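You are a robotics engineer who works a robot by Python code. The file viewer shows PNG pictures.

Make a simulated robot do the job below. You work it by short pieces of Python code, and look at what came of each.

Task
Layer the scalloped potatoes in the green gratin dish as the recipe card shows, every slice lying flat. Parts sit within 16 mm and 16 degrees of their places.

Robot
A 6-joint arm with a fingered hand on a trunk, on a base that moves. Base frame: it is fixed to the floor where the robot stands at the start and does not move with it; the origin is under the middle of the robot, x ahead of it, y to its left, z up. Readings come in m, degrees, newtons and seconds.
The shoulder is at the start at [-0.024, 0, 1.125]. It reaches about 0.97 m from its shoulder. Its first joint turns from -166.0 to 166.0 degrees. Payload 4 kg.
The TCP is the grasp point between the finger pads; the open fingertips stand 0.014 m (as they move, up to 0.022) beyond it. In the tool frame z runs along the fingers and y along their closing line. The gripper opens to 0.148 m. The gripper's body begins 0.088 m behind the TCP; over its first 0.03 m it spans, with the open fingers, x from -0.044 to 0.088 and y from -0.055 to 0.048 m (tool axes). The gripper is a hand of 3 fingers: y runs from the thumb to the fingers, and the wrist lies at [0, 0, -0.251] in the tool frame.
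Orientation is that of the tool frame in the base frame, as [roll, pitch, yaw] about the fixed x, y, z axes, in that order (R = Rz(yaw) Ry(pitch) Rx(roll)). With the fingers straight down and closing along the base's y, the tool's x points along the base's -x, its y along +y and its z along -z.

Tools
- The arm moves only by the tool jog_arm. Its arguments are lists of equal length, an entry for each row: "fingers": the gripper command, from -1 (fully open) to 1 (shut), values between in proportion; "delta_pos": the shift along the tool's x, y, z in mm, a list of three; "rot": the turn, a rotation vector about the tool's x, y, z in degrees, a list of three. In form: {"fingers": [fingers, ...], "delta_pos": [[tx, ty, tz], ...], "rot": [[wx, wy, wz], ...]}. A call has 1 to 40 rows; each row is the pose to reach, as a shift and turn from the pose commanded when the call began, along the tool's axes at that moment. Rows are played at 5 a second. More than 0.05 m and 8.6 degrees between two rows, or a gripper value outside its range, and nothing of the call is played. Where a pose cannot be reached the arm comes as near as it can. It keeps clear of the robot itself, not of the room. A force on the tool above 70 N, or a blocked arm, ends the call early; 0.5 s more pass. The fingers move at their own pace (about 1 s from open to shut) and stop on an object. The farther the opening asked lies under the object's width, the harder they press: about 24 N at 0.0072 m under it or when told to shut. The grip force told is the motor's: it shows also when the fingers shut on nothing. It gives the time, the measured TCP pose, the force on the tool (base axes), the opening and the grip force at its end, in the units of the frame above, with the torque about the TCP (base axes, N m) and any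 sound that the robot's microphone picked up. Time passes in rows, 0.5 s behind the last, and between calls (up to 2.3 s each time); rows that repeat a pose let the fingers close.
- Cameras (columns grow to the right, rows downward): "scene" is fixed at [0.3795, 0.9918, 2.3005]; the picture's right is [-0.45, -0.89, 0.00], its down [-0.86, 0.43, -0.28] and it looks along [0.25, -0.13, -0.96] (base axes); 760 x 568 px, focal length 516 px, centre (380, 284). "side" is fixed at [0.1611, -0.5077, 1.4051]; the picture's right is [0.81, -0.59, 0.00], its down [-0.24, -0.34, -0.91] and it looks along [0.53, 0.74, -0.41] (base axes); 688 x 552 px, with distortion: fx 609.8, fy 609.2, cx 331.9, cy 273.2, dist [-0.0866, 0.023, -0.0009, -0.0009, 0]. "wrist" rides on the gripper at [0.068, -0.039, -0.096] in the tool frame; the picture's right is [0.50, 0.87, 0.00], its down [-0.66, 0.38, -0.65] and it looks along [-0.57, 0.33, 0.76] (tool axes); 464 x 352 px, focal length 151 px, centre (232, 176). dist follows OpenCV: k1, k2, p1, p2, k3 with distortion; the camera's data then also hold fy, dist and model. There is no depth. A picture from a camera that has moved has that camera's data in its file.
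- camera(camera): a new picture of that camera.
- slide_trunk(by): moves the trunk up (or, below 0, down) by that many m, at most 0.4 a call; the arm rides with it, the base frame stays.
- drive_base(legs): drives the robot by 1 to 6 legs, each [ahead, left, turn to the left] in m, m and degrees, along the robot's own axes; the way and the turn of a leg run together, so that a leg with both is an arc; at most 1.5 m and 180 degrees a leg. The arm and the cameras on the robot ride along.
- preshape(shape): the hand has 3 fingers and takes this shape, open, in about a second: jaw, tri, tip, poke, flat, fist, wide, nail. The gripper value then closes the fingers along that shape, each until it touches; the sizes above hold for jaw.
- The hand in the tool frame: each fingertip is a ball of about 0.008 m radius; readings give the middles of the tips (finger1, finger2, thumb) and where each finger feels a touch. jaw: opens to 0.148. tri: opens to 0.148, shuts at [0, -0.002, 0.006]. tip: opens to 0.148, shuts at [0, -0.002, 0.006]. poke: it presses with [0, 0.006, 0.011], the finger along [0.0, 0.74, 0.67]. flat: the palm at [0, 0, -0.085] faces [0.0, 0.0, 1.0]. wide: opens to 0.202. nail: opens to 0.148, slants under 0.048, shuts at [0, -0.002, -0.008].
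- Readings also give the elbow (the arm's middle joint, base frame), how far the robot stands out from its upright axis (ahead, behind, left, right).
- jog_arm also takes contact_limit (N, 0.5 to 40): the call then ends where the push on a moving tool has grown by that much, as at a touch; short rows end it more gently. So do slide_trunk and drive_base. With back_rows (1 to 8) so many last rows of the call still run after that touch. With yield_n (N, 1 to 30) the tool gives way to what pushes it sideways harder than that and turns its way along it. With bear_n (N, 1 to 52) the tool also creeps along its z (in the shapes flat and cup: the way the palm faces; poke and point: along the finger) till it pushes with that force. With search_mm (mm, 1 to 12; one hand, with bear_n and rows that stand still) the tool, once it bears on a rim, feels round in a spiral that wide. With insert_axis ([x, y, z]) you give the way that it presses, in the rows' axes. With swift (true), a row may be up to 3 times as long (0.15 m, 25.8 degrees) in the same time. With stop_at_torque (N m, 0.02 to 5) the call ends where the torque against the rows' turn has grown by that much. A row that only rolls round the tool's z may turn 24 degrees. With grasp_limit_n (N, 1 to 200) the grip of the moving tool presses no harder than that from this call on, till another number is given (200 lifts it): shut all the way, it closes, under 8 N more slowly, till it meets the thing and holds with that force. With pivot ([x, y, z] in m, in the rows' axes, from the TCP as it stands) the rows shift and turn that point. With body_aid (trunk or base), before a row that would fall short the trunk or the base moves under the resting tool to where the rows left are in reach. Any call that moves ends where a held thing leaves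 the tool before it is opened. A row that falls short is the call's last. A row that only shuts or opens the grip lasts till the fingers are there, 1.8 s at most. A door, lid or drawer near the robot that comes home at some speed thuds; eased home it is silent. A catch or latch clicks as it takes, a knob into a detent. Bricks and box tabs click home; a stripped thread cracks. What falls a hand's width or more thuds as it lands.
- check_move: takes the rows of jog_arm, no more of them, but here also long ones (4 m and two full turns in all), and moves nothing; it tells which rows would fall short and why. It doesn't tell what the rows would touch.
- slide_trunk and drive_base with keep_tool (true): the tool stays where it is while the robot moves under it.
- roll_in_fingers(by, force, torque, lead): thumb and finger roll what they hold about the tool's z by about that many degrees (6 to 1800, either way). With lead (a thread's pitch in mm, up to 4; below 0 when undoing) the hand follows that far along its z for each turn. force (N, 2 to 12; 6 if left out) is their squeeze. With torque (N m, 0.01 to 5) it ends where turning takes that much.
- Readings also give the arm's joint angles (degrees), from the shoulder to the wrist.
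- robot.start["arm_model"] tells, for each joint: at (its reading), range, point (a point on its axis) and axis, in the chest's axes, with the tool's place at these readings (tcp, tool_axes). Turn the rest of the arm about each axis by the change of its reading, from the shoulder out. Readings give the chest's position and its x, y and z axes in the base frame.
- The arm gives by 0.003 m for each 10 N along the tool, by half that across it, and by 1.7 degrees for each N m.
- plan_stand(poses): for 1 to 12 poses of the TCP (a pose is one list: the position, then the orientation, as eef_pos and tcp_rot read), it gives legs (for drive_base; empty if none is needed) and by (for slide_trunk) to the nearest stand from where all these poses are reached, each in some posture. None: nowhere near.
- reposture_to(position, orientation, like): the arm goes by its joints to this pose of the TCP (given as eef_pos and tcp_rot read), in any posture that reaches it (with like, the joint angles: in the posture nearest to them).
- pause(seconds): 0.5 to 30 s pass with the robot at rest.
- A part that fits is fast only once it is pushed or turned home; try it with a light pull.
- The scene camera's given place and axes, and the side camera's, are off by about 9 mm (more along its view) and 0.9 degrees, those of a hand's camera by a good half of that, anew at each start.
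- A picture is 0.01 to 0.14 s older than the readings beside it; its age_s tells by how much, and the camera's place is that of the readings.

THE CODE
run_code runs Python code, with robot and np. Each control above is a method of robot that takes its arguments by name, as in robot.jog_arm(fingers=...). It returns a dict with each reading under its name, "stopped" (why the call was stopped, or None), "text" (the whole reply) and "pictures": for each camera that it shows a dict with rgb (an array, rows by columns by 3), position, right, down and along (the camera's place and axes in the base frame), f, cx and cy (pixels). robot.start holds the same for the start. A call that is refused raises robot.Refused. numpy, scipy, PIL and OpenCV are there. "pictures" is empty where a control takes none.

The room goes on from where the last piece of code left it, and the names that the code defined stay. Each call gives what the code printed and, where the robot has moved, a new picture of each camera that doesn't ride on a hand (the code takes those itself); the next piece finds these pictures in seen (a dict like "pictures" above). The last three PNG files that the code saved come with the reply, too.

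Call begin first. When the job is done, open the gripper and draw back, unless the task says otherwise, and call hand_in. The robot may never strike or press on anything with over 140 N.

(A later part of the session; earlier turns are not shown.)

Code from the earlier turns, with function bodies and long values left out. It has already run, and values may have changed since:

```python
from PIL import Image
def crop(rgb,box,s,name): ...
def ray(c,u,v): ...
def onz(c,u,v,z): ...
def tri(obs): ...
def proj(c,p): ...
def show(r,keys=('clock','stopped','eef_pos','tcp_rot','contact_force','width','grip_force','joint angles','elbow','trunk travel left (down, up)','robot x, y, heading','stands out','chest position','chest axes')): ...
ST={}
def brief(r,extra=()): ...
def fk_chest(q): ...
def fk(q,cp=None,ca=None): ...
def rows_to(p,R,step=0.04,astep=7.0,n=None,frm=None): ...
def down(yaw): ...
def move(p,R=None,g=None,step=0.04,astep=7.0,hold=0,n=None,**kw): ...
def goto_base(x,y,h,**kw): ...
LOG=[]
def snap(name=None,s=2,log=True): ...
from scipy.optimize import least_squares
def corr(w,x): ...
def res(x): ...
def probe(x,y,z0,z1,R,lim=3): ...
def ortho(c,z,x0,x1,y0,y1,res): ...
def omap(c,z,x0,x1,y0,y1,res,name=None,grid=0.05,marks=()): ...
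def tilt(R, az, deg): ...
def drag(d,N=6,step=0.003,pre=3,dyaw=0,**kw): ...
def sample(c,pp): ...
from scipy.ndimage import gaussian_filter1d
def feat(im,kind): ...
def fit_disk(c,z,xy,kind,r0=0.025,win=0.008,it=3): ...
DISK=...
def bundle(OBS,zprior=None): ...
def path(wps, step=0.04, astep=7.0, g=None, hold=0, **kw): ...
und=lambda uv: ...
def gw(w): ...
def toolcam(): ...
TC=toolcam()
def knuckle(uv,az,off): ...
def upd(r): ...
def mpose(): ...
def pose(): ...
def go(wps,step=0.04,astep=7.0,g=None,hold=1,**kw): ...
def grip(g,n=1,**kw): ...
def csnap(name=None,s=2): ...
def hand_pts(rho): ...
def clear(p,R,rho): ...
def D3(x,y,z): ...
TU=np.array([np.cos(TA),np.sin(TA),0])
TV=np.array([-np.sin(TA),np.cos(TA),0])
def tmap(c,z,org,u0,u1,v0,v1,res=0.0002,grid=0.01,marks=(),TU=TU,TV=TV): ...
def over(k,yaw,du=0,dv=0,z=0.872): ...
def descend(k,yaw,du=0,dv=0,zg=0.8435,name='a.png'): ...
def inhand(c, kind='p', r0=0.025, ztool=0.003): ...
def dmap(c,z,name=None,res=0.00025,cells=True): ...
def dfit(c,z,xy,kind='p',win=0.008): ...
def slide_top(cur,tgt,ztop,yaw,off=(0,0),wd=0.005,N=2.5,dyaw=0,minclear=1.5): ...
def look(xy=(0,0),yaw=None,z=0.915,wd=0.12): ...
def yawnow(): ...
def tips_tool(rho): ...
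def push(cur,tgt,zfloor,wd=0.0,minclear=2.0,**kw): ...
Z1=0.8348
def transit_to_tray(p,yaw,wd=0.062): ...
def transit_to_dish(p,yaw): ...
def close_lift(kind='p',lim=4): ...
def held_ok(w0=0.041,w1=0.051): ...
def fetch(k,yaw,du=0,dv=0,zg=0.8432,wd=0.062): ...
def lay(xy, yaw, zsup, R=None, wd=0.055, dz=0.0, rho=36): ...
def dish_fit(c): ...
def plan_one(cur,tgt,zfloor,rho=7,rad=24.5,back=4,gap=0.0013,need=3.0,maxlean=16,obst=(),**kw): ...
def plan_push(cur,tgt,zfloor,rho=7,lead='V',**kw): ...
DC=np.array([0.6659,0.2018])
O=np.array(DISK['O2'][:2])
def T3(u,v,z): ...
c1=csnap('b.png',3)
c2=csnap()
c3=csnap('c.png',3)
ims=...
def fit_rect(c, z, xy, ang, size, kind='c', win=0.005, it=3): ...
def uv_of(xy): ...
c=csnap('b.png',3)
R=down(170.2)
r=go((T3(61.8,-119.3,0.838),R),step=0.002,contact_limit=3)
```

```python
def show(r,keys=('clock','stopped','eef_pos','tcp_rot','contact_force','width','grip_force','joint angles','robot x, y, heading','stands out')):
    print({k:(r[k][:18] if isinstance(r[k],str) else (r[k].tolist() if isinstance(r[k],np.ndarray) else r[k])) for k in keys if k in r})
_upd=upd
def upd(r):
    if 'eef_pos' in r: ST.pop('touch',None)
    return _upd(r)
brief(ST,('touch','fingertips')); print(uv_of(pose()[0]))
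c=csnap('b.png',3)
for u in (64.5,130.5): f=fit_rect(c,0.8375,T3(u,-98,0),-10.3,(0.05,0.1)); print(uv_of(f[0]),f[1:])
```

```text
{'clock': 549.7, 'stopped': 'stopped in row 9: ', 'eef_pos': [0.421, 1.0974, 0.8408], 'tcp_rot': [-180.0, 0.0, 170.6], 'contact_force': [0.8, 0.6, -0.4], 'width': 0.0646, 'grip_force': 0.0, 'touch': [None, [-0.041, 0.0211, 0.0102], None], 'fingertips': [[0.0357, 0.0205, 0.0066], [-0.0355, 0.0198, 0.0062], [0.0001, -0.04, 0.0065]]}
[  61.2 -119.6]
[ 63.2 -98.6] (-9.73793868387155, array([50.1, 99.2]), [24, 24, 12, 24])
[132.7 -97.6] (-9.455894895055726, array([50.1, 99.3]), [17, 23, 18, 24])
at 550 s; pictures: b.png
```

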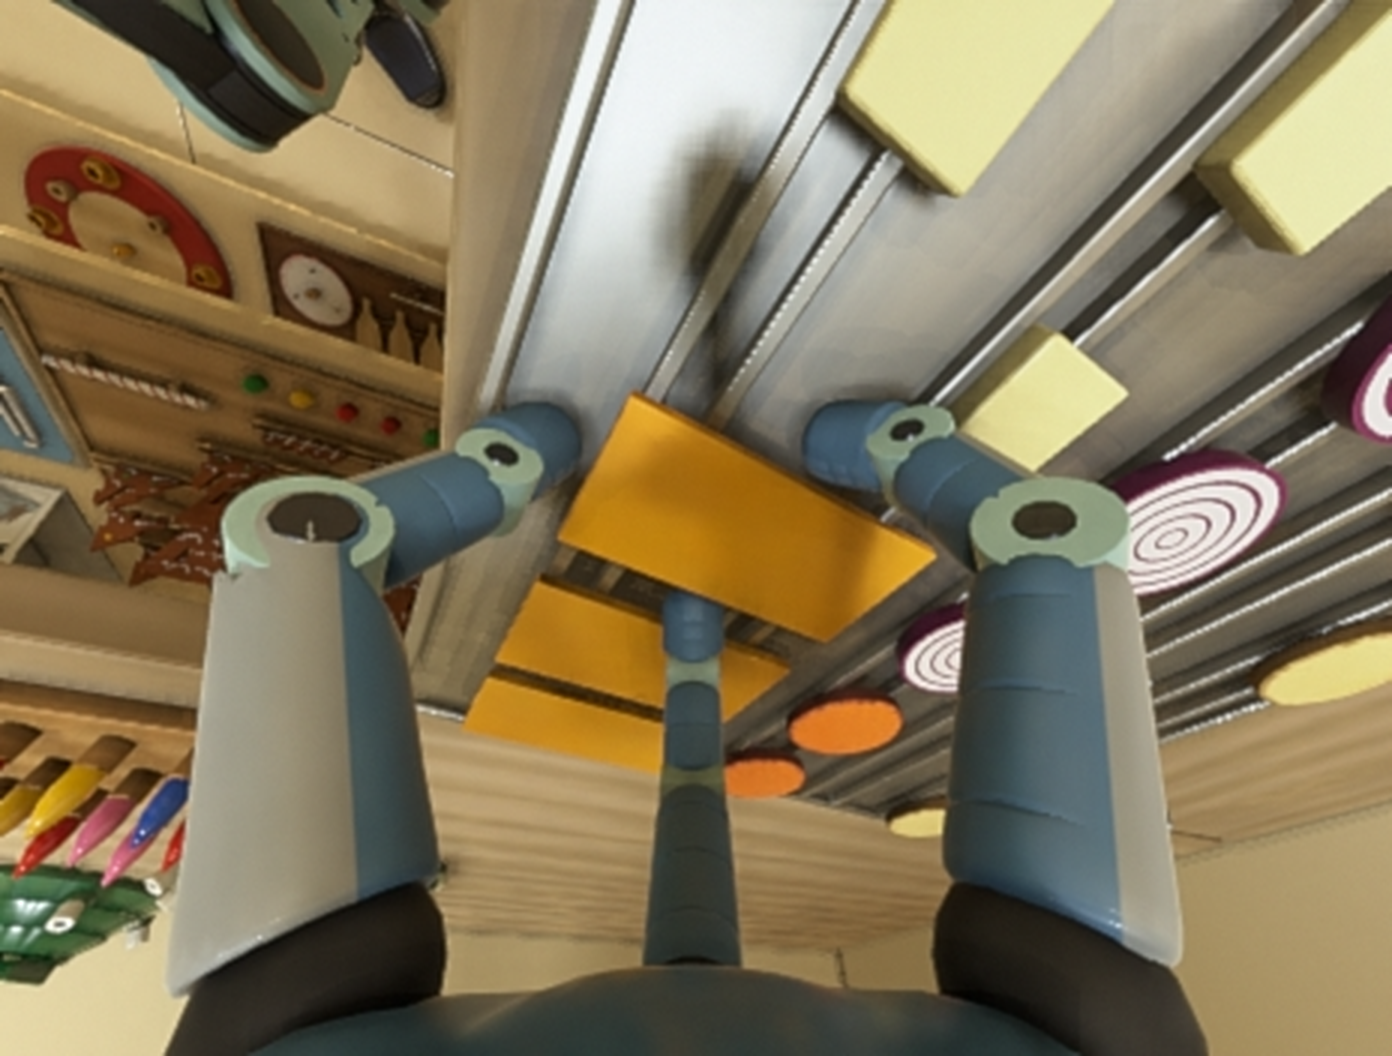

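```python
def inhand_rect(c,z=0.004,y=0.02):
    cc=dict(TC);cc['rgb']=c['rgb']
    return fit_rect(cc,z,(0,y),0,(0.05,0.1))
p,R=pose()
go((p+[0,0,0.0006],R),hold=1)
r=grip(1,9,grasp_limit_n=4); brief(r,('touch','fingertips'))
c=csnap(); print(inhand_rect(c))
p,R=pose()
r=go((p+[0,0,0.012],R),step=0.003,hold=2); brief(r,('touch',))
c=csnap('b.png',3); print(inhand_rect(c))
r=upd(robot.pause(seconds=6)); brief(r,('touch',))
c=csnap(); print(inhand_rect(c))
```

```text
{'clock': 552.5, 'stopped': None, 'eef_pos': [0.4211, 1.0974, 0.8407], 'tcp_rot': [-180.0, -0.1, 170.5], 'contact_force': [0.8, -0.2, -0.2], 'width': 0.0547, 'grip_force': 4.2, 'touch': [[0.0249, 0.0169, 0.0058], [-0.0248, 0.0187, 0.0058], [0.0007, -0.0273, 0.0059]], 'fingertips': [[0.0311, 0.0171, 0.0065], [-0.031, 0.0182, 0.0067], [-0.0002, -0.0348, 0.006]]}
(array([-0.0008,  0.0219]), 0.45957738544897137, array([ 50.8, 101.1]), [15, 24, 24, 21])
{'clock': 554.0, 'stopped': None, 'eef_pos': [0.4208, 1.0979, 0.8551], 'tcp_rot': [-180.0, -0.1, 170.5], 'contact_force': [-1.0, -0.1, -1.1], 'width': 0.0536, 'grip_force': 4.0, 'touch': [[0.025, 0.0189, 0.006], [-0.0249, 0.0174, 0.0056], [-0.0004, -0.0277, 0.0062]]}
(array([-0.0002,  0.0218]), 0.4184357899584263, array([51.4, 99.9]), [15, 23, 24, 21])
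{'clock': 560.0, 'stopped': None, 'eef_pos': [0.4209, 1.0979, 0.855], 'tcp_rot': [-180.0, -0.1, 170.5], 'contact_force': [-0.1, 0.3, 0.2], 'width': 0.0534, 'grip_force': 3.7, 'touch': [[0.0246, 0.0176, 0.0059], [-0.025, 0.0174, 0.006], [0.0004, -0.0279, 0.0063]]}
(array([-0.0002,  0.0218]), 0.4552574546880396, array([51.3, 99.8]), [14, 23, 24, 21])
at 560 s; pictures: scene, side, b.png
```

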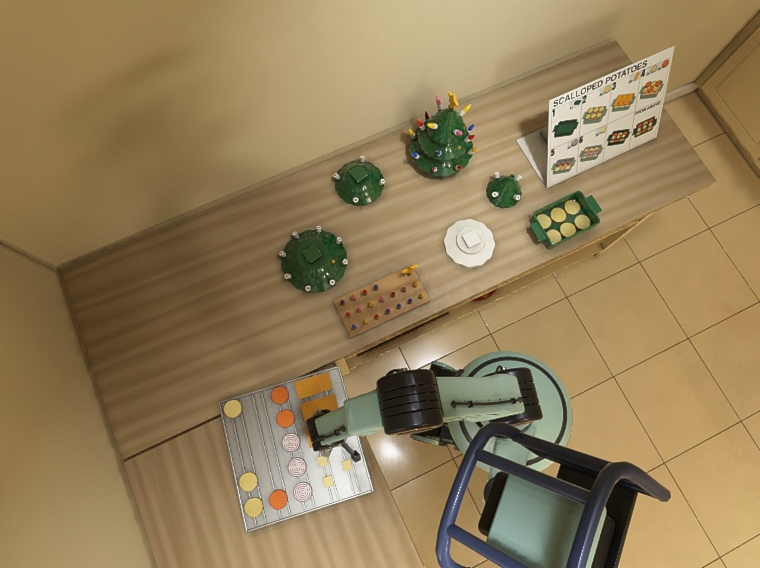

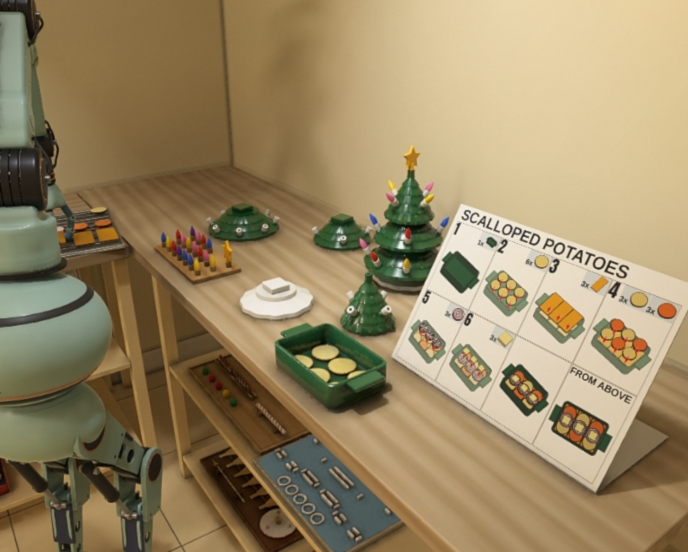

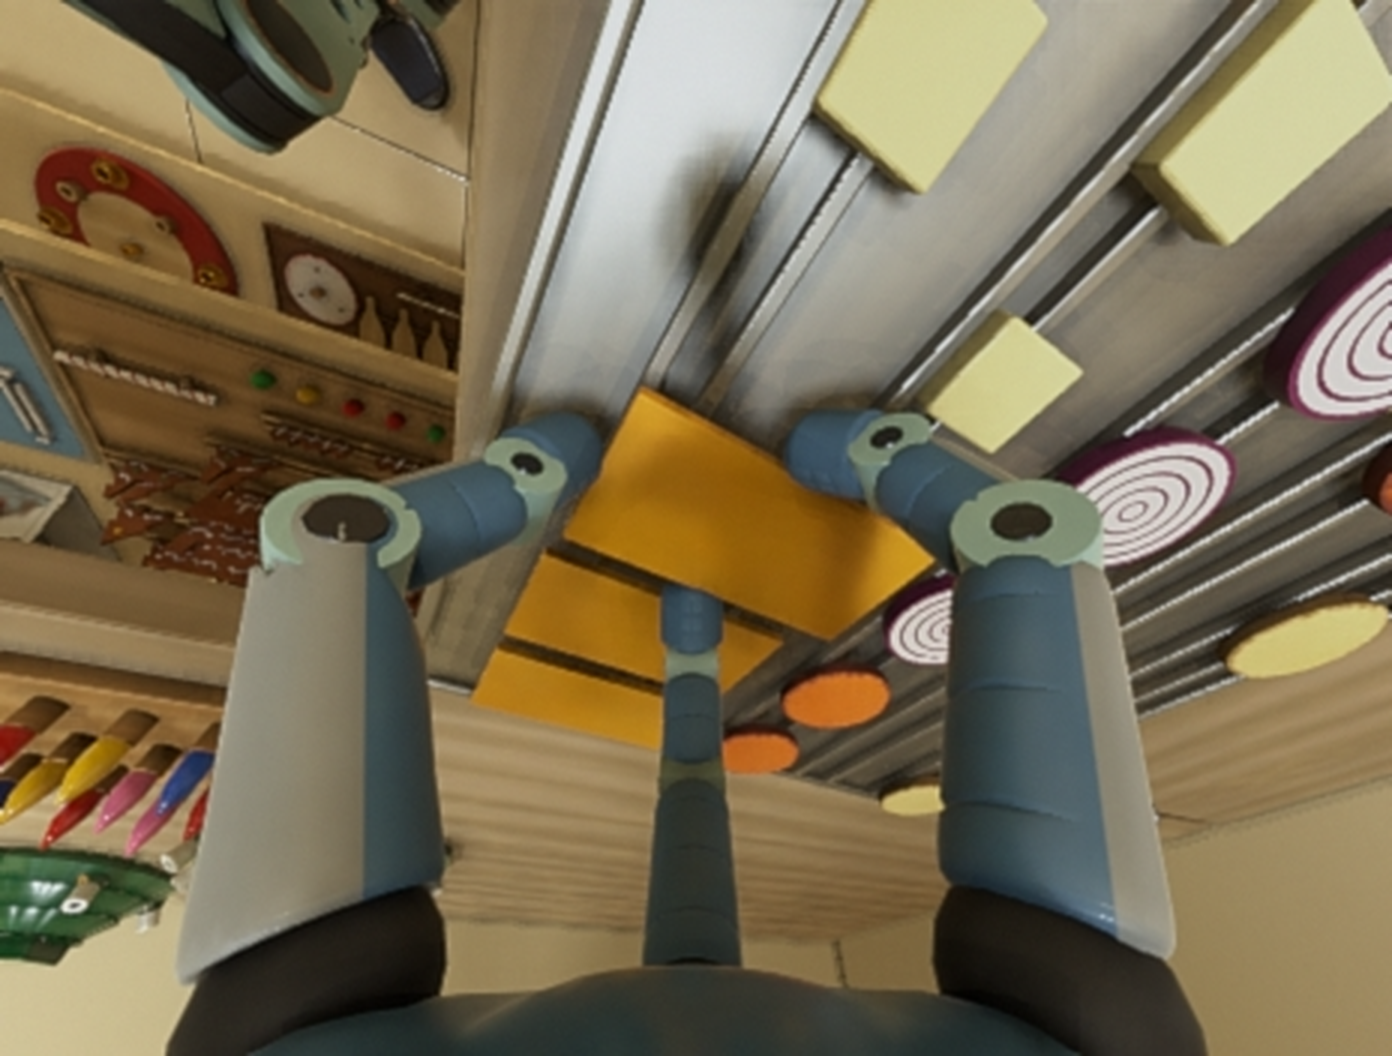

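```python
def cheese_pose(yc,lean=22.5,xlow=-51,ycen=0.0218,ang=0.0,zs=None,xoff=0.0):
    R=tilt(down(-90+ang),0,lean); low=R.apply([xoff,ycen+0.05,0.0075])
    return D3(xlow,yc,(Z1 if zs is None else zs)+0.0012)-low,R
transit_to_dish(D3(10,-22,0.92),-90); brief(ST,('touch','joint angles'))
c=csnap(); print(inhand_rect(c),dish_fit(c))
b,R=cheese_pose(-22); print(b,clear(b,R,40))
r=go(([b[0],b[1],0.915],R),astep=4,hold=3); brief(r,('touch','joint angles'))
r=go((b+[0,0,0.006],R),step=0.005,contact_limit=2); brief(r,('touch',))
c=csnap('b.png',3); print(inhand_rect(c),dish_fit(c))
```

```text
{'clock': 571.1, 'stopped': None, 'eef_pos': [0.676, 0.1791, 0.9188], 'tcp_rot': [-179.9, -0.2, -90.0], 'contact_force': [0.0, -0.2, 0.1], 'width': 0.0539, 'grip_force': 3.8, 'touch': [[0.0239, 0.0181, 0.0059], [-0.0256, 0.0184, 0.0061], [0.0006, -0.0273, 0.0054]], 'joint angles': [100.0, 54.7, 0.0, 67.7, 8.9, 59.0, 121.3]}
(array([-0.0005,  0.0229]), -0.7283360883688451, array([50.4, 98.1]), [10, 23, 22, 24]) [([1.0, 0.0], np.float64(-0.7), np.float64(1.6), 20), ([0.0, 1.0], np.float64(0.0), np.float64(nan), 6)]
[0.6784 0.1798 0.8704] 3.6426637531298005
{'clock': 573.0, 'stopped': None, 'eef_pos': [0.6789, 0.1773, 0.9135], 'tcp_rot': [-157.8, 0.2, -90.1], 'contact_force': [-1.2, -0.1, 0.0], 'width': 0.0539, 'grip_force': 3.6, 'touch': [[0.0256, 0.0179, 0.0056], [-0.0251, 0.0173, 0.0057], [0.0001, -0.0269, 0.0059]], 'joint angles': [106.9, 50.5, 0.0, 82.7, 39.6, 44.9, 91.8]}
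{'clock': 575.0, 'stopped': None, 'eef_pos': [0.6772, 0.18, 0.8742], 'tcp_rot': [-157.4, 0.0, -90.0], 'contact_force': [-0.3, -0.1, 0.0], 'width': 0.0539, 'grip_force': 4.3, 'touch': [[0.0253, 0.0175, 0.0063], [-0.0251, 0.0181, 0.0058], [-0.0001, -0.0272, 0.0066]]}
(array([-0.0006,  0.0224]), -0.1305865856193917, array([50.1, 98.9]), [19, 22, 19, 24]) [([1.0, 0.0], np.float64(-0.6), np.float64(0.1), 23), ([-1.0, 0.0], np.float64(2.6), np.float64(1.3), 26), ([0.0, 1.0], np.float64(5.4), np.float64(nan), 6)]
at 575 s; pictures: scene, side, b.png
```

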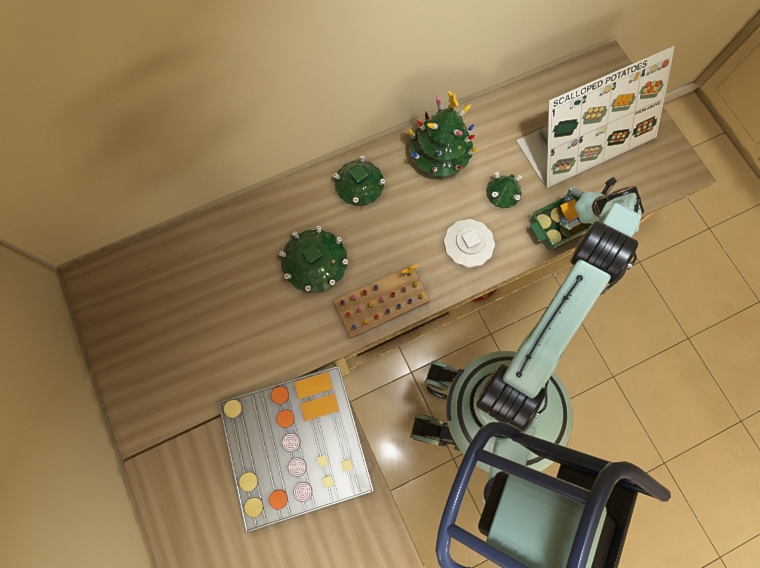

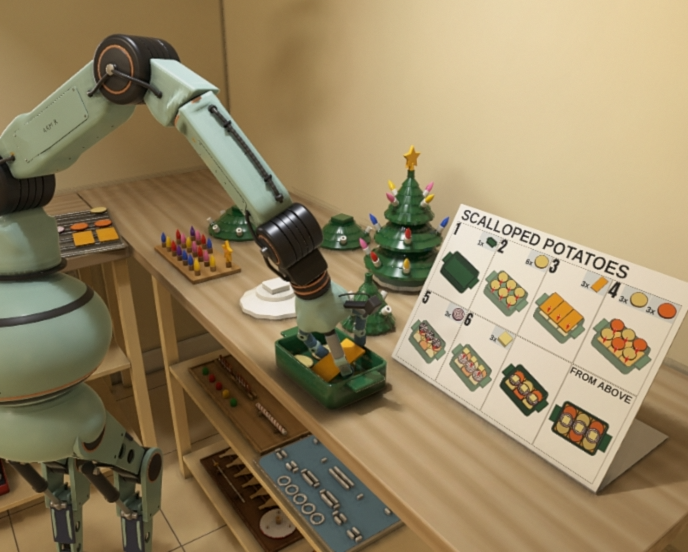

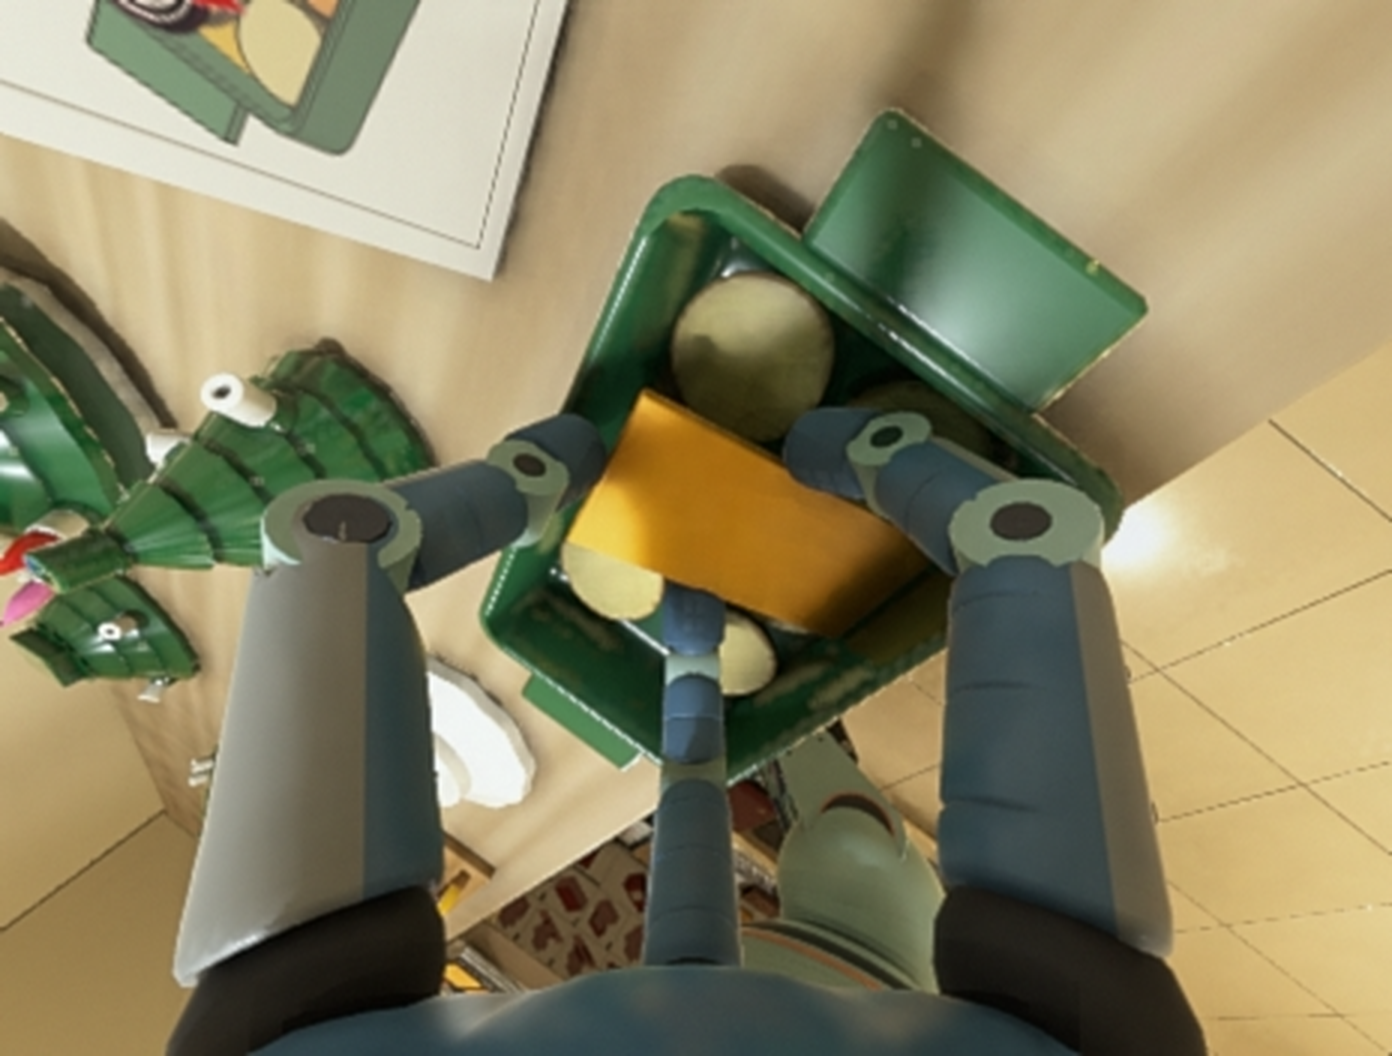

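```python
Z2=Z1+0.004
def drect(c,z,xy,ang=0,win=0.008,kind='c',size=(0.1,0.05)):
    f=fit_rect(c,z,D3(xy[0],xy[1],0)[:2],ang,size,kind,win)
    return None if f is None else (np.round((f[0]-DC)*1000,1),round(f[1],1),f[2],f[3])
r=go((b,R),step=0.002,contact_limit=1.5); brief(r,('touch',))
r=grip(gw(0.063),7); print(r['text'].split('\n')[-1]); brief(r,('touch',))
p,_=pose()
go(([p[0],p[1],0.915],R),step=0.008,hold=1)
go(([p[0],p[1],0.92],down(-90)),astep=5,hold=0)
go([(D3(0,-10,0.92),down(-15)),(D3(0,-10,0.915),down(60))])
c=look((0,-10),60); dmap(c,Z2,'a.png',cells=False); print(drect(c,Z2,(0,-22)),dish_fit(c))
Image.fromarray(c['rgb']).resize((928,704),Image.LANCZOS).save('b.png')
```

```text
{'clock': 576.1, 'stopped': None, 'eef_pos': [0.679, 0.1784, 0.8695], 'tcp_rot': [-157.4, 0.0, -90.0], 'contact_force': [0.5, 0.8, -0.2], 'width': 0.0539, 'grip_force': 4.1, 'touch': [[0.0255, 0.0184, 0.0057], [-0.025, 0.0185, 0.006], [0.0006, -0.0269, 0.0063]]}
chest axes: [[0.6909, 0.7103, -0.1348], [-0.7168, 0.6973, 0.0], [0.094, 0.0966, 0.9909]]
{'clock': 578.2, 'stopped': None, 'eef_pos': [0.6789, 0.1784, 0.8696], 'tcp_rot': [-157.4, 0.0, -90.0], 'contact_force': [0.5, -0.5, 0.0], 'width': 0.0628, 'grip_force': 0.0}
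(array([ -4.5, -23.7]), 0.0, array([100. ,  49.8]), [24, 24, 24, 19]) [([1.0, 0.0], np.float64(0.4), np.float64(0.3), 40), ([-1.0, 0.0], np.float64(1.8), np.float64(0.1), 31), ([0.0, -1.0], np.float64(3.6), np.float64(0.2), 12)]
at 588 s; pictures: scene, side, a.png, b.png
```

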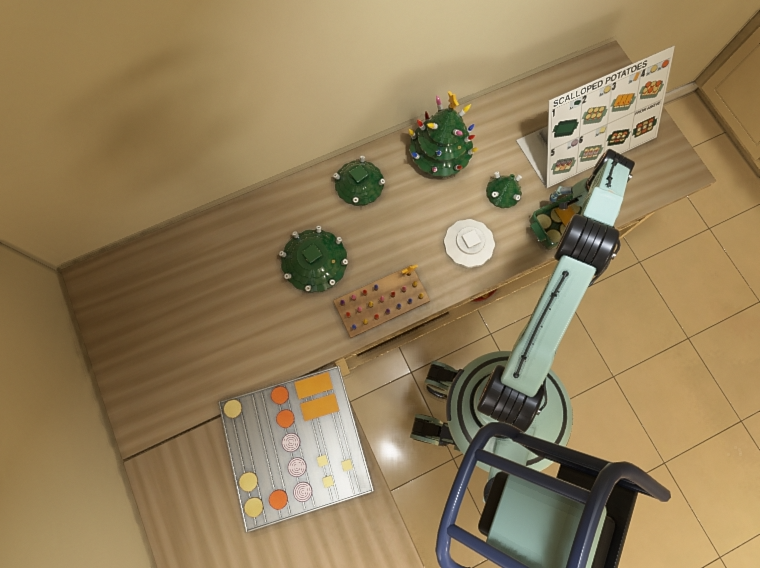

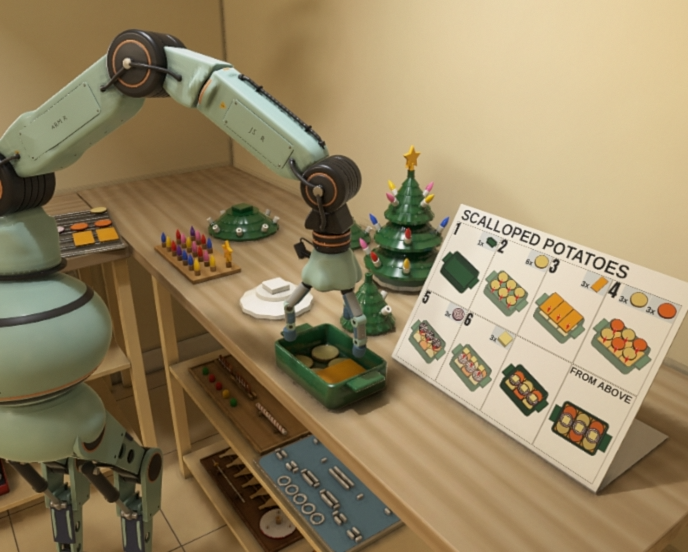

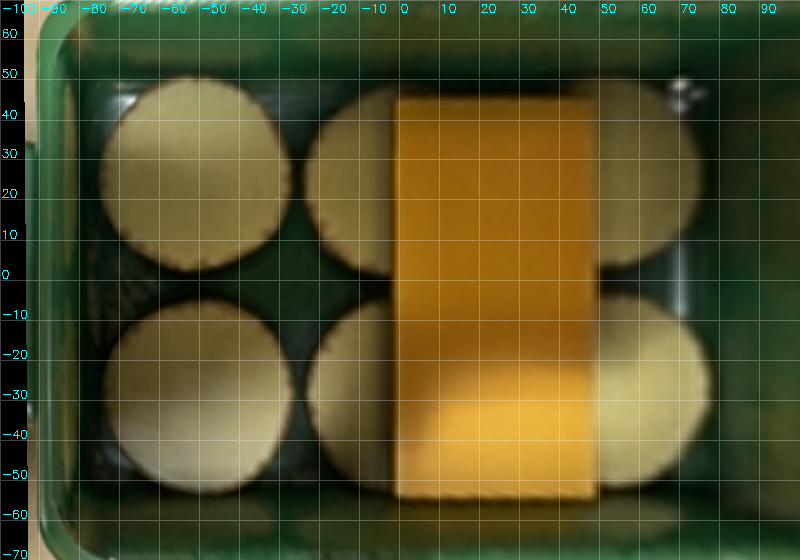

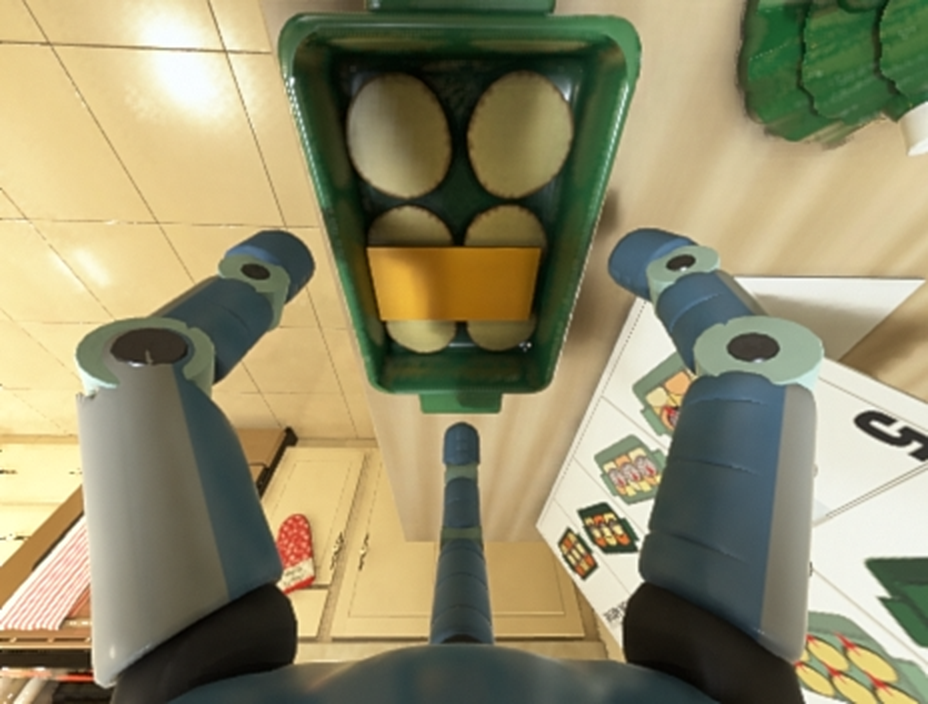

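```python
def push_cheese(cur,tgt,zs,wd=0.024,gap=0.001,reach=6.3):
    sg=np.sign(tgt[1]-cur[1]); yw=0 if sg<0 else 60; rho=wd*500+8; R=down(yw); z=zs+0.014+gap
    dist=25+reach+rho/2
    a=D3(cur[0]*0.5,cur[1]-sg*(dist+4),z); b=D3(cur[0]*0.5+tgt[0]-cur[0],tgt[1]-sg*dist,z)
    cl=min(clear(a,R,rho),clear(b,R,rho)); print('clear',cl); assert cl>2
    go((pose()[0],pose()[1]),g=gw(wd),hold=4)
    go(([a[0],a[1],0.89],R),step=0.02,hold=3)
    go((a+[0,0,0.010],R),step=0.012,hold=2)
    r=go((a,R),step=0.002,contact_limit=2)
    if r['stopped']:
        dz=r['eef_pos'][2]-a[2]; print('touched %.1f mm early'%(dz*1000)); assert dz<0.0025
        a[2]=b[2]=r['eef_pos'][2]+0.0006
    r=go((b,R),step=0.003,contact_limit=3); brief(r)
    p,_=pose(); d=(b-a)/np.linalg.norm(b-a)
    go([(p-d*0.003,R),(p-d*0.003+[0,0,0.012],R)],step=0.004,hold=0); p,_=pose()
    go(([p[0],p[1],0.89],R),step=0.015,hold=0)
push_cheese((-4.3,-23.3),(0,-54),Z1)
c=look((0,-10),60); dmap(c,Z2,'a.png',cells=False); print(drect(c,Z2,(0,-53)),dish_fit(c),[dfit(c,Z1,(a*27,b*53)) for a in (1,-1) for b in (1,0)])
```

```text
clear 6.910616799969128
{'clock': 598.5, 'stopped': None, 'eef_pos': [0.6678, 0.1893, 0.8493], 'tcp_rot': [-179.8, 0.0, 0.1], 'contact_force': [-0.8, 0.1, 0.3], 'width': 0.0218, 'grip_force': 0.0}
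(array([ -2.5, -54.1]), -0.4, array([99.9, 50.1]), [24, 18, 24, 24]) [([1.0, 0.0], np.float64(0.8), np.float64(0.1), 40), ([-1.0, 0.0], np.float64(0.6), np.float64(0.3), 37), ([0.0, -1.0], np.float64(2.9), np.float64(2.3), 12)] [(array([27.5, 51.4]), np.float64(24.2), 64), (array([25.6, -1.5]), np.float64(24.4), 70), (array([-28.6,  50.5]), np.float64(24.1), 64), (array([-28.6,  -2.1]), np.float64(24.2), 67)]
at 604 s; pictures: scene, side, a.png
```

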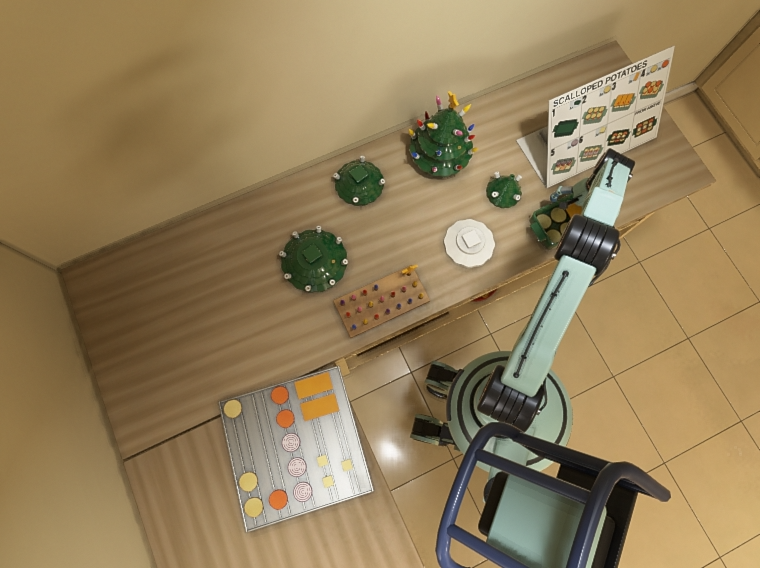

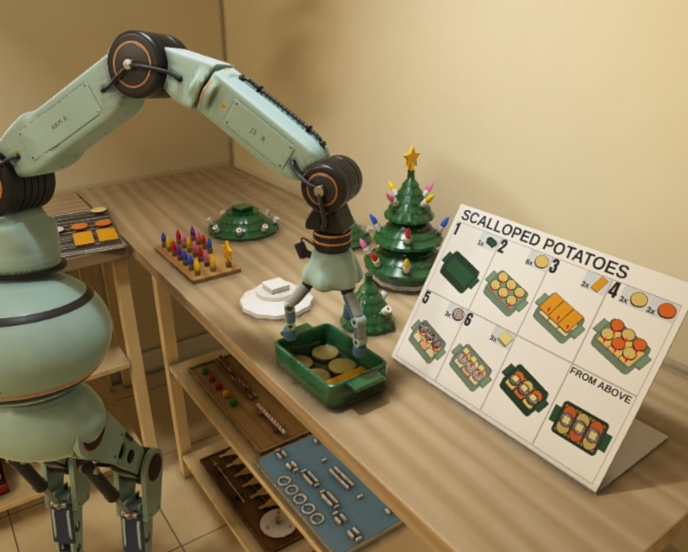

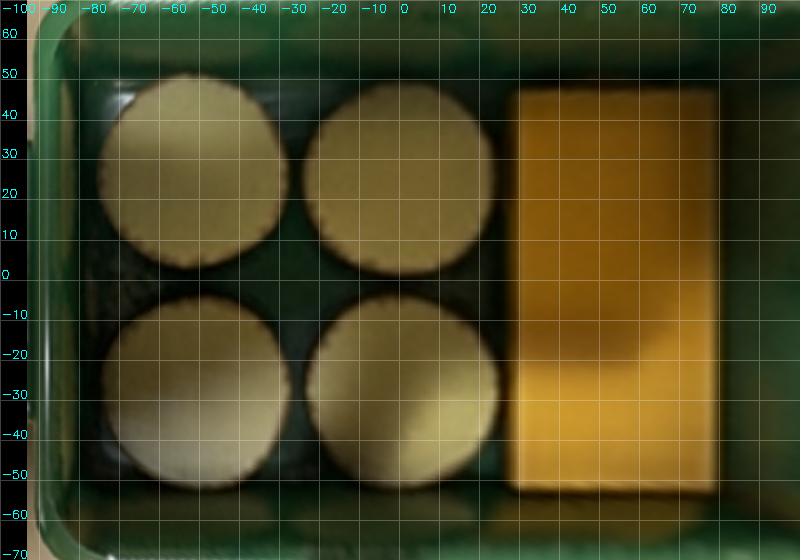

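```python
DC=np.array([0.6659,0.2012])
def fetch_cheese(u,v,gapside=None):
    transit_to_tray(T3(u-2,v-21,0.868),170.2,0.065)
    c=csnap(); f=fit_rect(c,0.8375,T3(u,v,0),-10,(0.05,0.1)); print(uv_of(f[0]),f[1:]); u,v=(uv_of(f[0])+[u,v])/2
    R=down(180+f[1])
    if gapside is not None:
        g=fit_rect(c,0.8375,T3(gapside,v,0),-10,(0.05,0.1)); ug=uv_of(g[0])[0]; print('neighbour',ug)
        uu=((u+25)+(ug+gapside)/2-25)/2-35.4
        go((T3(uu,v-21,0.855),R),step=0.006,hold=2)
        r=go((T3(uu,v-21,0.8485),R),step=0.002,contact_limit=2); brief(r,('touch',))
        uu-=5
        r=go((T3(uu,v-21,0.8465),R),step=0.002,contact_limit=2); brief(r,('touch',))
    else:
        uu=u; go((T3(uu,v-21,0.855),R),step=0.006,hold=2)
    r=go((T3(uu,v-21,0.838),R),step=0.002,contact_limit=3); brief(r,('touch',))
    assert r['eef_pos'][2]<0.8428
    p,R=pose(); go((p+[0,0,0.0006],R),hold=1)
    r=grip(1,9,grasp_limit_n=4); brief(r,('touch',))
    p,R=pose(); r=go((p+[0,0,0.014],R),step=0.003,hold=2); brief(r,('touch',))
    c=csnap('b.png',2); f=inhand_rect(c); print(f)
    assert held_ok(0.050,0.058)
    return f
f=fetch_cheese(133,-97.5,196.5)
```

```text
[134.5 -97.1] (-10.11594770987836, array([ 50.4, 100.5]), [24, 24, 15, 24])
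neighbour 196.5
{'clock': 613.8, 'stopped': None, 'eef_pos': [0.4894, 1.0865, 0.8489], 'tcp_rot': [179.9, -0.1, 169.6], 'contact_force': [0.5, 0.1, 1.5], 'width': 0.0648, 'grip_force': 0.0, 'touch': [None, [-0.041, 0.0187, 0.0118], None]}
{'clock': 614.9, 'stopped': None, 'eef_pos': [0.4848, 1.0879, 0.8455], 'tcp_rot': [179.9, -0.1, 169.6], 'contact_force': [-1.0, 0.1, 0.1], 'width': 0.0649, 'grip_force': 0.0}
STOPPED: stopped in row 6: the force on the tool changed by as much as was asked; the commanded pose now lies on the row's line, as far along as the tool got
{'clock': 616.6, 'stopped': 'stopped in row 6: ', 'eef_pos': [0.4834, 1.0882, 0.8421], 'tcp_rot': [179.9, 0.3, 170.2], 'contact_force': [0.1, 0.3, 1.3], 'width': 0.0646, 'grip_force': 0.1, 'touch': [None, [-0.0338, 0.0214, 0.0149], None]}
{'clock': 619.4, 'stopped': None, 'eef_pos': [0.4835, 1.0883, 0.8422], 'tcp_rot': [179.9, 0.3, 170.3], 'contact_force': [-0.2, -0.1, 1.1], 'width': 0.0559, 'grip_force': 4.1, 'touch': [[0.025, 0.0178, 0.0051], [-0.0253, 0.0183, 0.0058], [0.0001, -0.0286, 0.0064]]}
{'clock': 620.9, 'stopped': None, 'eef_pos': [0.4829, 1.0863, 0.8543], 'tcp_rot': [179.9, 0.3, 170.3], 'contact_force': [-0.3, 0.4, -0.6], 'width': 0.056, 'grip_force': 3.6, 'touch': [[0.0255, 0.018, 0.0049], [-0.0243, 0.0179, 0.0056], [-0.0004, -0.0281, 0.0064]]}
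(array([0.    , 0.0219]), -0.3070788762916716, array([ 51.6, 100.8]), [15, 23, 24, 23])
at 621 s; pictures: scene, side, b.png
```

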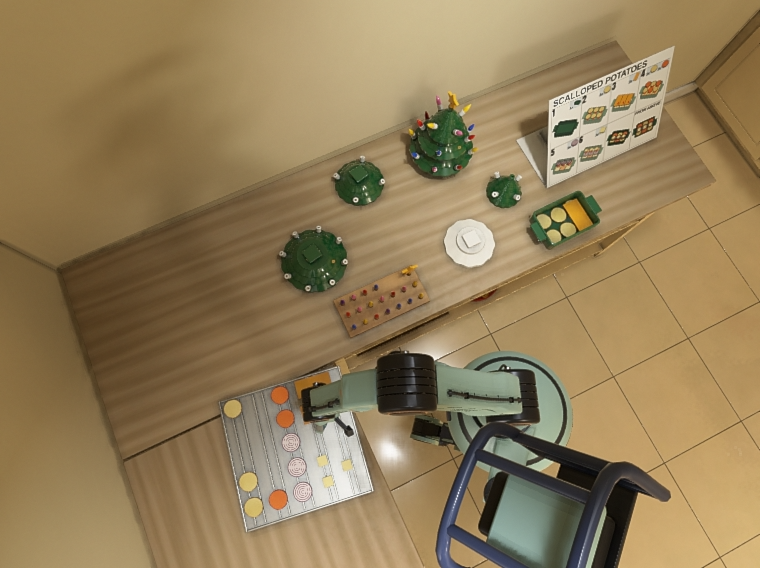

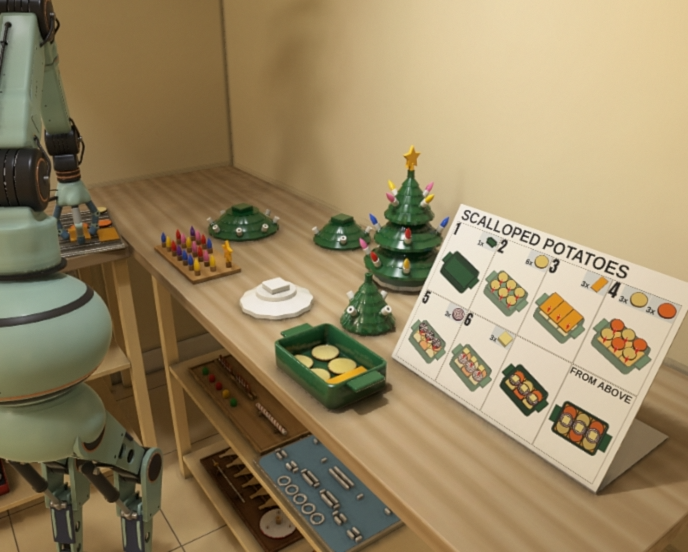

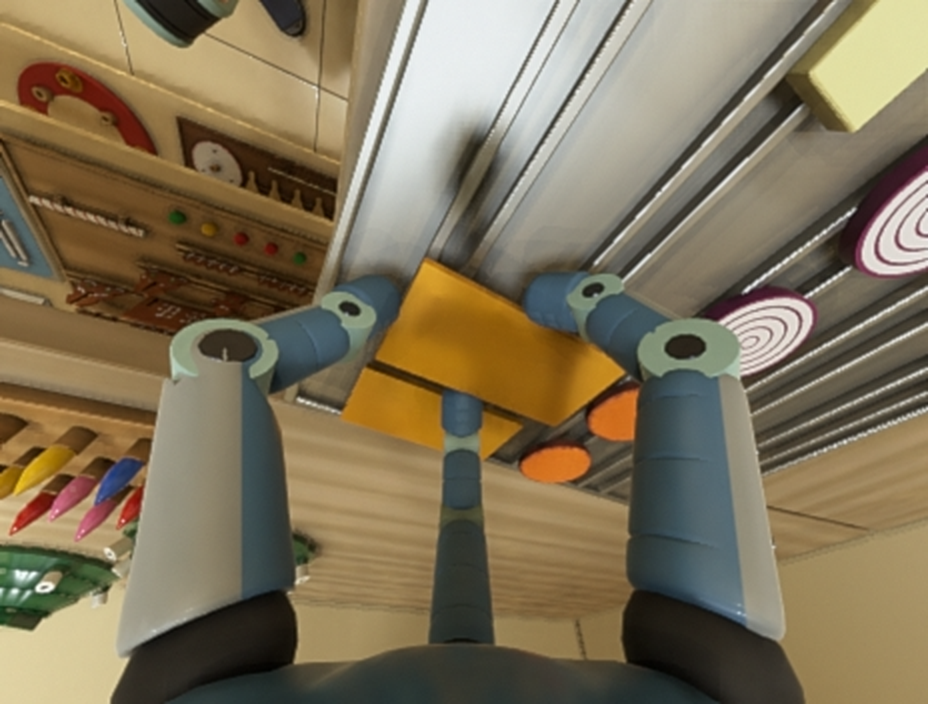

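```python
def lay_cheese(yc,f,xlow=-50.5,lean=23):
    transit_to_dish(D3(10,yc,0.92),-90); brief(ST,('touch',)); assert held_ok(0.050,0.058)
    b,R=cheese_pose(yc,lean,xlow,f[0][1],0,None,f[0][0]); cl=clear(b,R,40); print(cl); assert cl>2
    go(([b[0],b[1],0.915],R),astep=4,hold=3)
    r=go((b+[0,0,0.008],R),step=0.005,contact_limit=2,hold=2); assert not r['stopped']
    r=go((b,R),step=0.002,contact_limit=1.5,hold=2); brief(r,('touch',))
    r=grip(gw(0.064),7); brief(r,('touch',))
    p,_=pose()
    go(([p[0],p[1],0.915],R),step=0.008,hold=1)
    go(([p[0],p[1],0.92],down(-90)),astep=5,hold=0)
    go([(D3(0,0,0.92),down(-15)),(D3(0,0,0.915),down(60))])
    return look((0,0),60)
c=lay_cheese(22,f); dmap(c,Z2,'a.png',cells=False); g=drect(c,Z2,(-3,22)); print(g,drect(c,Z2,(-3,-54)),dish_fit(c))
```

```text
{'clock': 631.7, 'stopped': None, 'eef_pos': [0.6763, 0.2232, 0.9205], 'tcp_rot': [180.0, 0.0, -89.8], 'contact_force': [0.0, 0.4, -0.9], 'width': 0.0544, 'grip_force': 4.1, 'touch': [[0.026, 0.0194, 0.0051], [-0.0252, 0.0165, 0.0059], [0.0003, -0.0268, 0.006]]}
4.494232334465218
{'clock': 637.2, 'stopped': None, 'eef_pos': [0.6782, 0.2227, 0.8716], 'tcp_rot': [-157.3, 0.3, -90.0], 'contact_force': [0.3, 0.6, -0.5], 'width': 0.0539, 'grip_force': 3.9, 'touch': [[0.0257, 0.0184, 0.0052], [-0.0253, 0.0183, 0.0057], [0.0008, -0.0262, 0.0061]]}
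{'clock': 639.4, 'stopped': None, 'eef_pos': [0.6782, 0.2227, 0.8717], 'tcp_rot': [-157.3, 0.3, -90.1], 'contact_force': [1.0, -0.3, -0.3], 'width': 0.0641, 'grip_force': 0.1}
(array([-3.5, 22.2]), -0.3, array([99.4, 49.2]), [23, 24, 24, 16]) (array([ -3.7, -52.5]), -0.1, array([99.8, 50.1]), [24, 24, 24, 18]) [([1.0, 0.0], np.float64(-0.6), np.float64(-0.0), 40), ([-1.0, 0.0], np.float64(1.8), np.float64(0.0), 30), ([0.0, 1.0], np.float64(1.6), np.float64(-1.6), 12), ([0.0, -1.0], np.float64(0.2), np.float64(2.1), 12)]
at 649 s; pictures: scene, side, a.png
```

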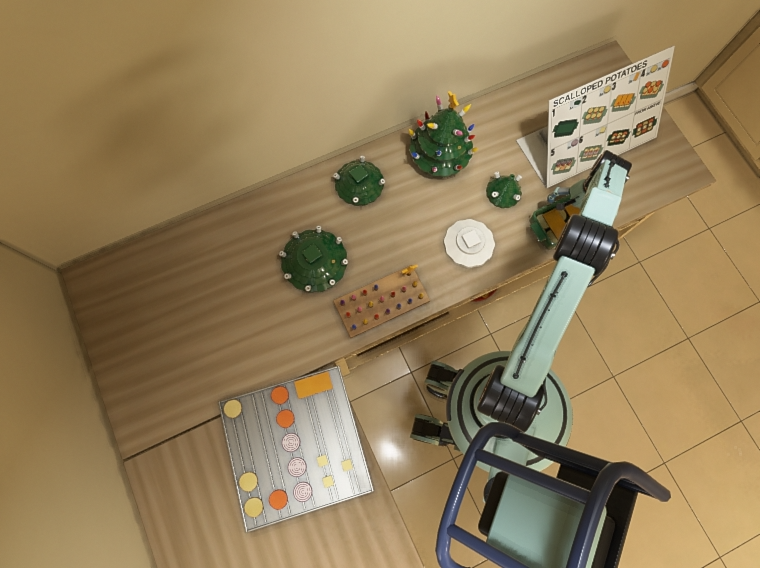

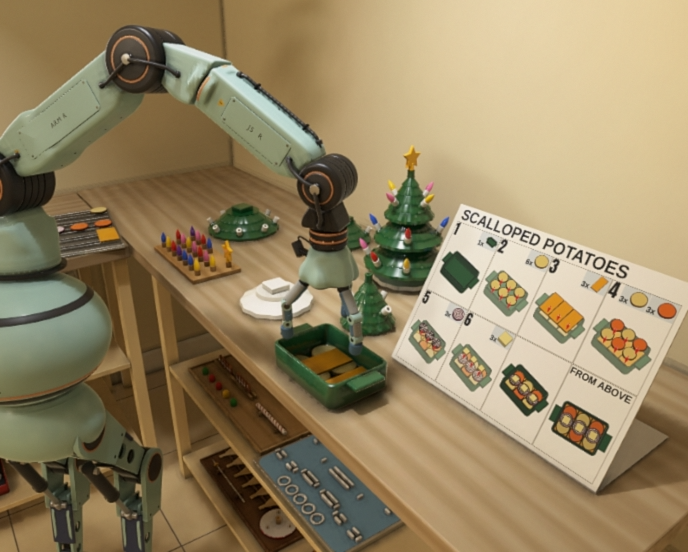

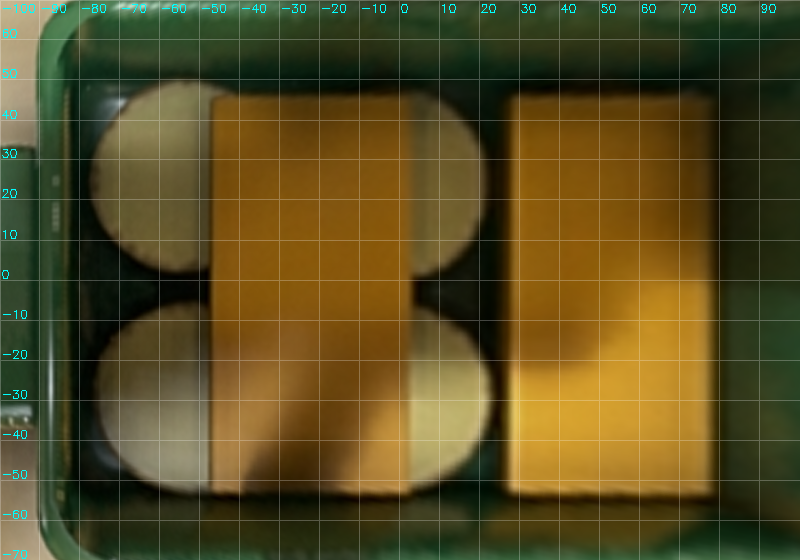

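```python
def push_cheese(cur,tgt,zs,wd=0.024,gap=0.001,reach=6.3,lean=0):
    sg=np.sign(tgt[1]-cur[1]); yw=0 if sg<0 else 60; rho=wd*500+8; R=tilt(down(yw),-90*sg,lean)
    T=R.apply(tips_tool(rho)); L=T[np.argsort(-sg*T[:,1])[:2]].mean(0)
    z=zs+0.008+gap; dist=25+reach
    a=D3(cur[0]*0.5,cur[1]-sg*(dist+4),z)-L; b=D3(cur[0]*0.5+tgt[0]-cur[0],tgt[1]-sg*dist,z)-L
    cl=min(clear(a,R,rho),clear(b,R,rho)); print('clear',cl,(a+T-D3(0,0,zs))*1000); assert cl>2
    go((pose()[0],pose()[1]),g=gw(wd),hold=4)
    go(([a[0],a[1],0.89],R),step=0.02,hold=3)
    go((a+[0,0,0.010],R),step=0.012,hold=2)
    r=go((a,R),step=0.002,contact_limit=2)
    if r['stopped']:
        dz=r['eef_pos'][2]-a[2]; print('touched %.1f mm early'%(dz*1000)); assert dz<0.0025
        a[2]=b[2]=r['eef_pos'][2]+0.0006
    r=go((b,R),step=0.003,contact_limit=3); brief(r)
    p,_=pose(); d=(b-a)/np.linalg.norm(b-a)
    go([(p-d*0.003,R),(p-d*0.003+[0,0,0.012],R)],step=0.004,hold=0); p,_=pose()
    go(([p[0],p[1],0.89],R),step=0.015,hold=0)
push_cheese((-3,21.8),(1,54.3),Z1,lean=11)
c=look((0,10),60); dmap(c,Z2,'a.png',cells=False); print(drect(c,Z2,(0,53)),drect(c,Z2,(-3,-54)),dish_fit(c),[dfit(c,Z1,(a*27,0)) for a in (1,-1)])
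```

```text
clear 5.61049838135123 [[ 15.8204 -13.5002   9.    ]
 [ -1.4996 -42.9482  14.7241]
 [-18.8204 -13.4998   9.    ]]
{'clock': 658.7, 'stopped': None, 'eef_pos': [0.6687, 0.2151, 0.851], 'tcp_rot': [174.5, 9.6, 59.7], 'contact_force': [-0.1, 0.5, -0.8], 'width': 0.0243, 'grip_force': 0.0}
(array([-1.2, 54.6]), 0.3, array([99.5, 49.7]), [20, 24, 24, 24]) (array([ -2.8, -52.2]), -0.1, array([99.7, 50.3]), [24, 24, 24, 24]) [([1.0, 0.0], np.float64(0.4), np.float64(0.0), 40), ([-1.0, 0.0], np.float64(0.8), np.float64(-0.2), 31), ([0.0, -1.0], np.float64(0.0), np.float64(1.7), 12)] [(array([25.4,  0.3]), np.float64(24.3), 72), (array([-28.9,   0.2]), np.float64(24.2), 67)]
at 663 s; pictures: scene, side, a.png
```

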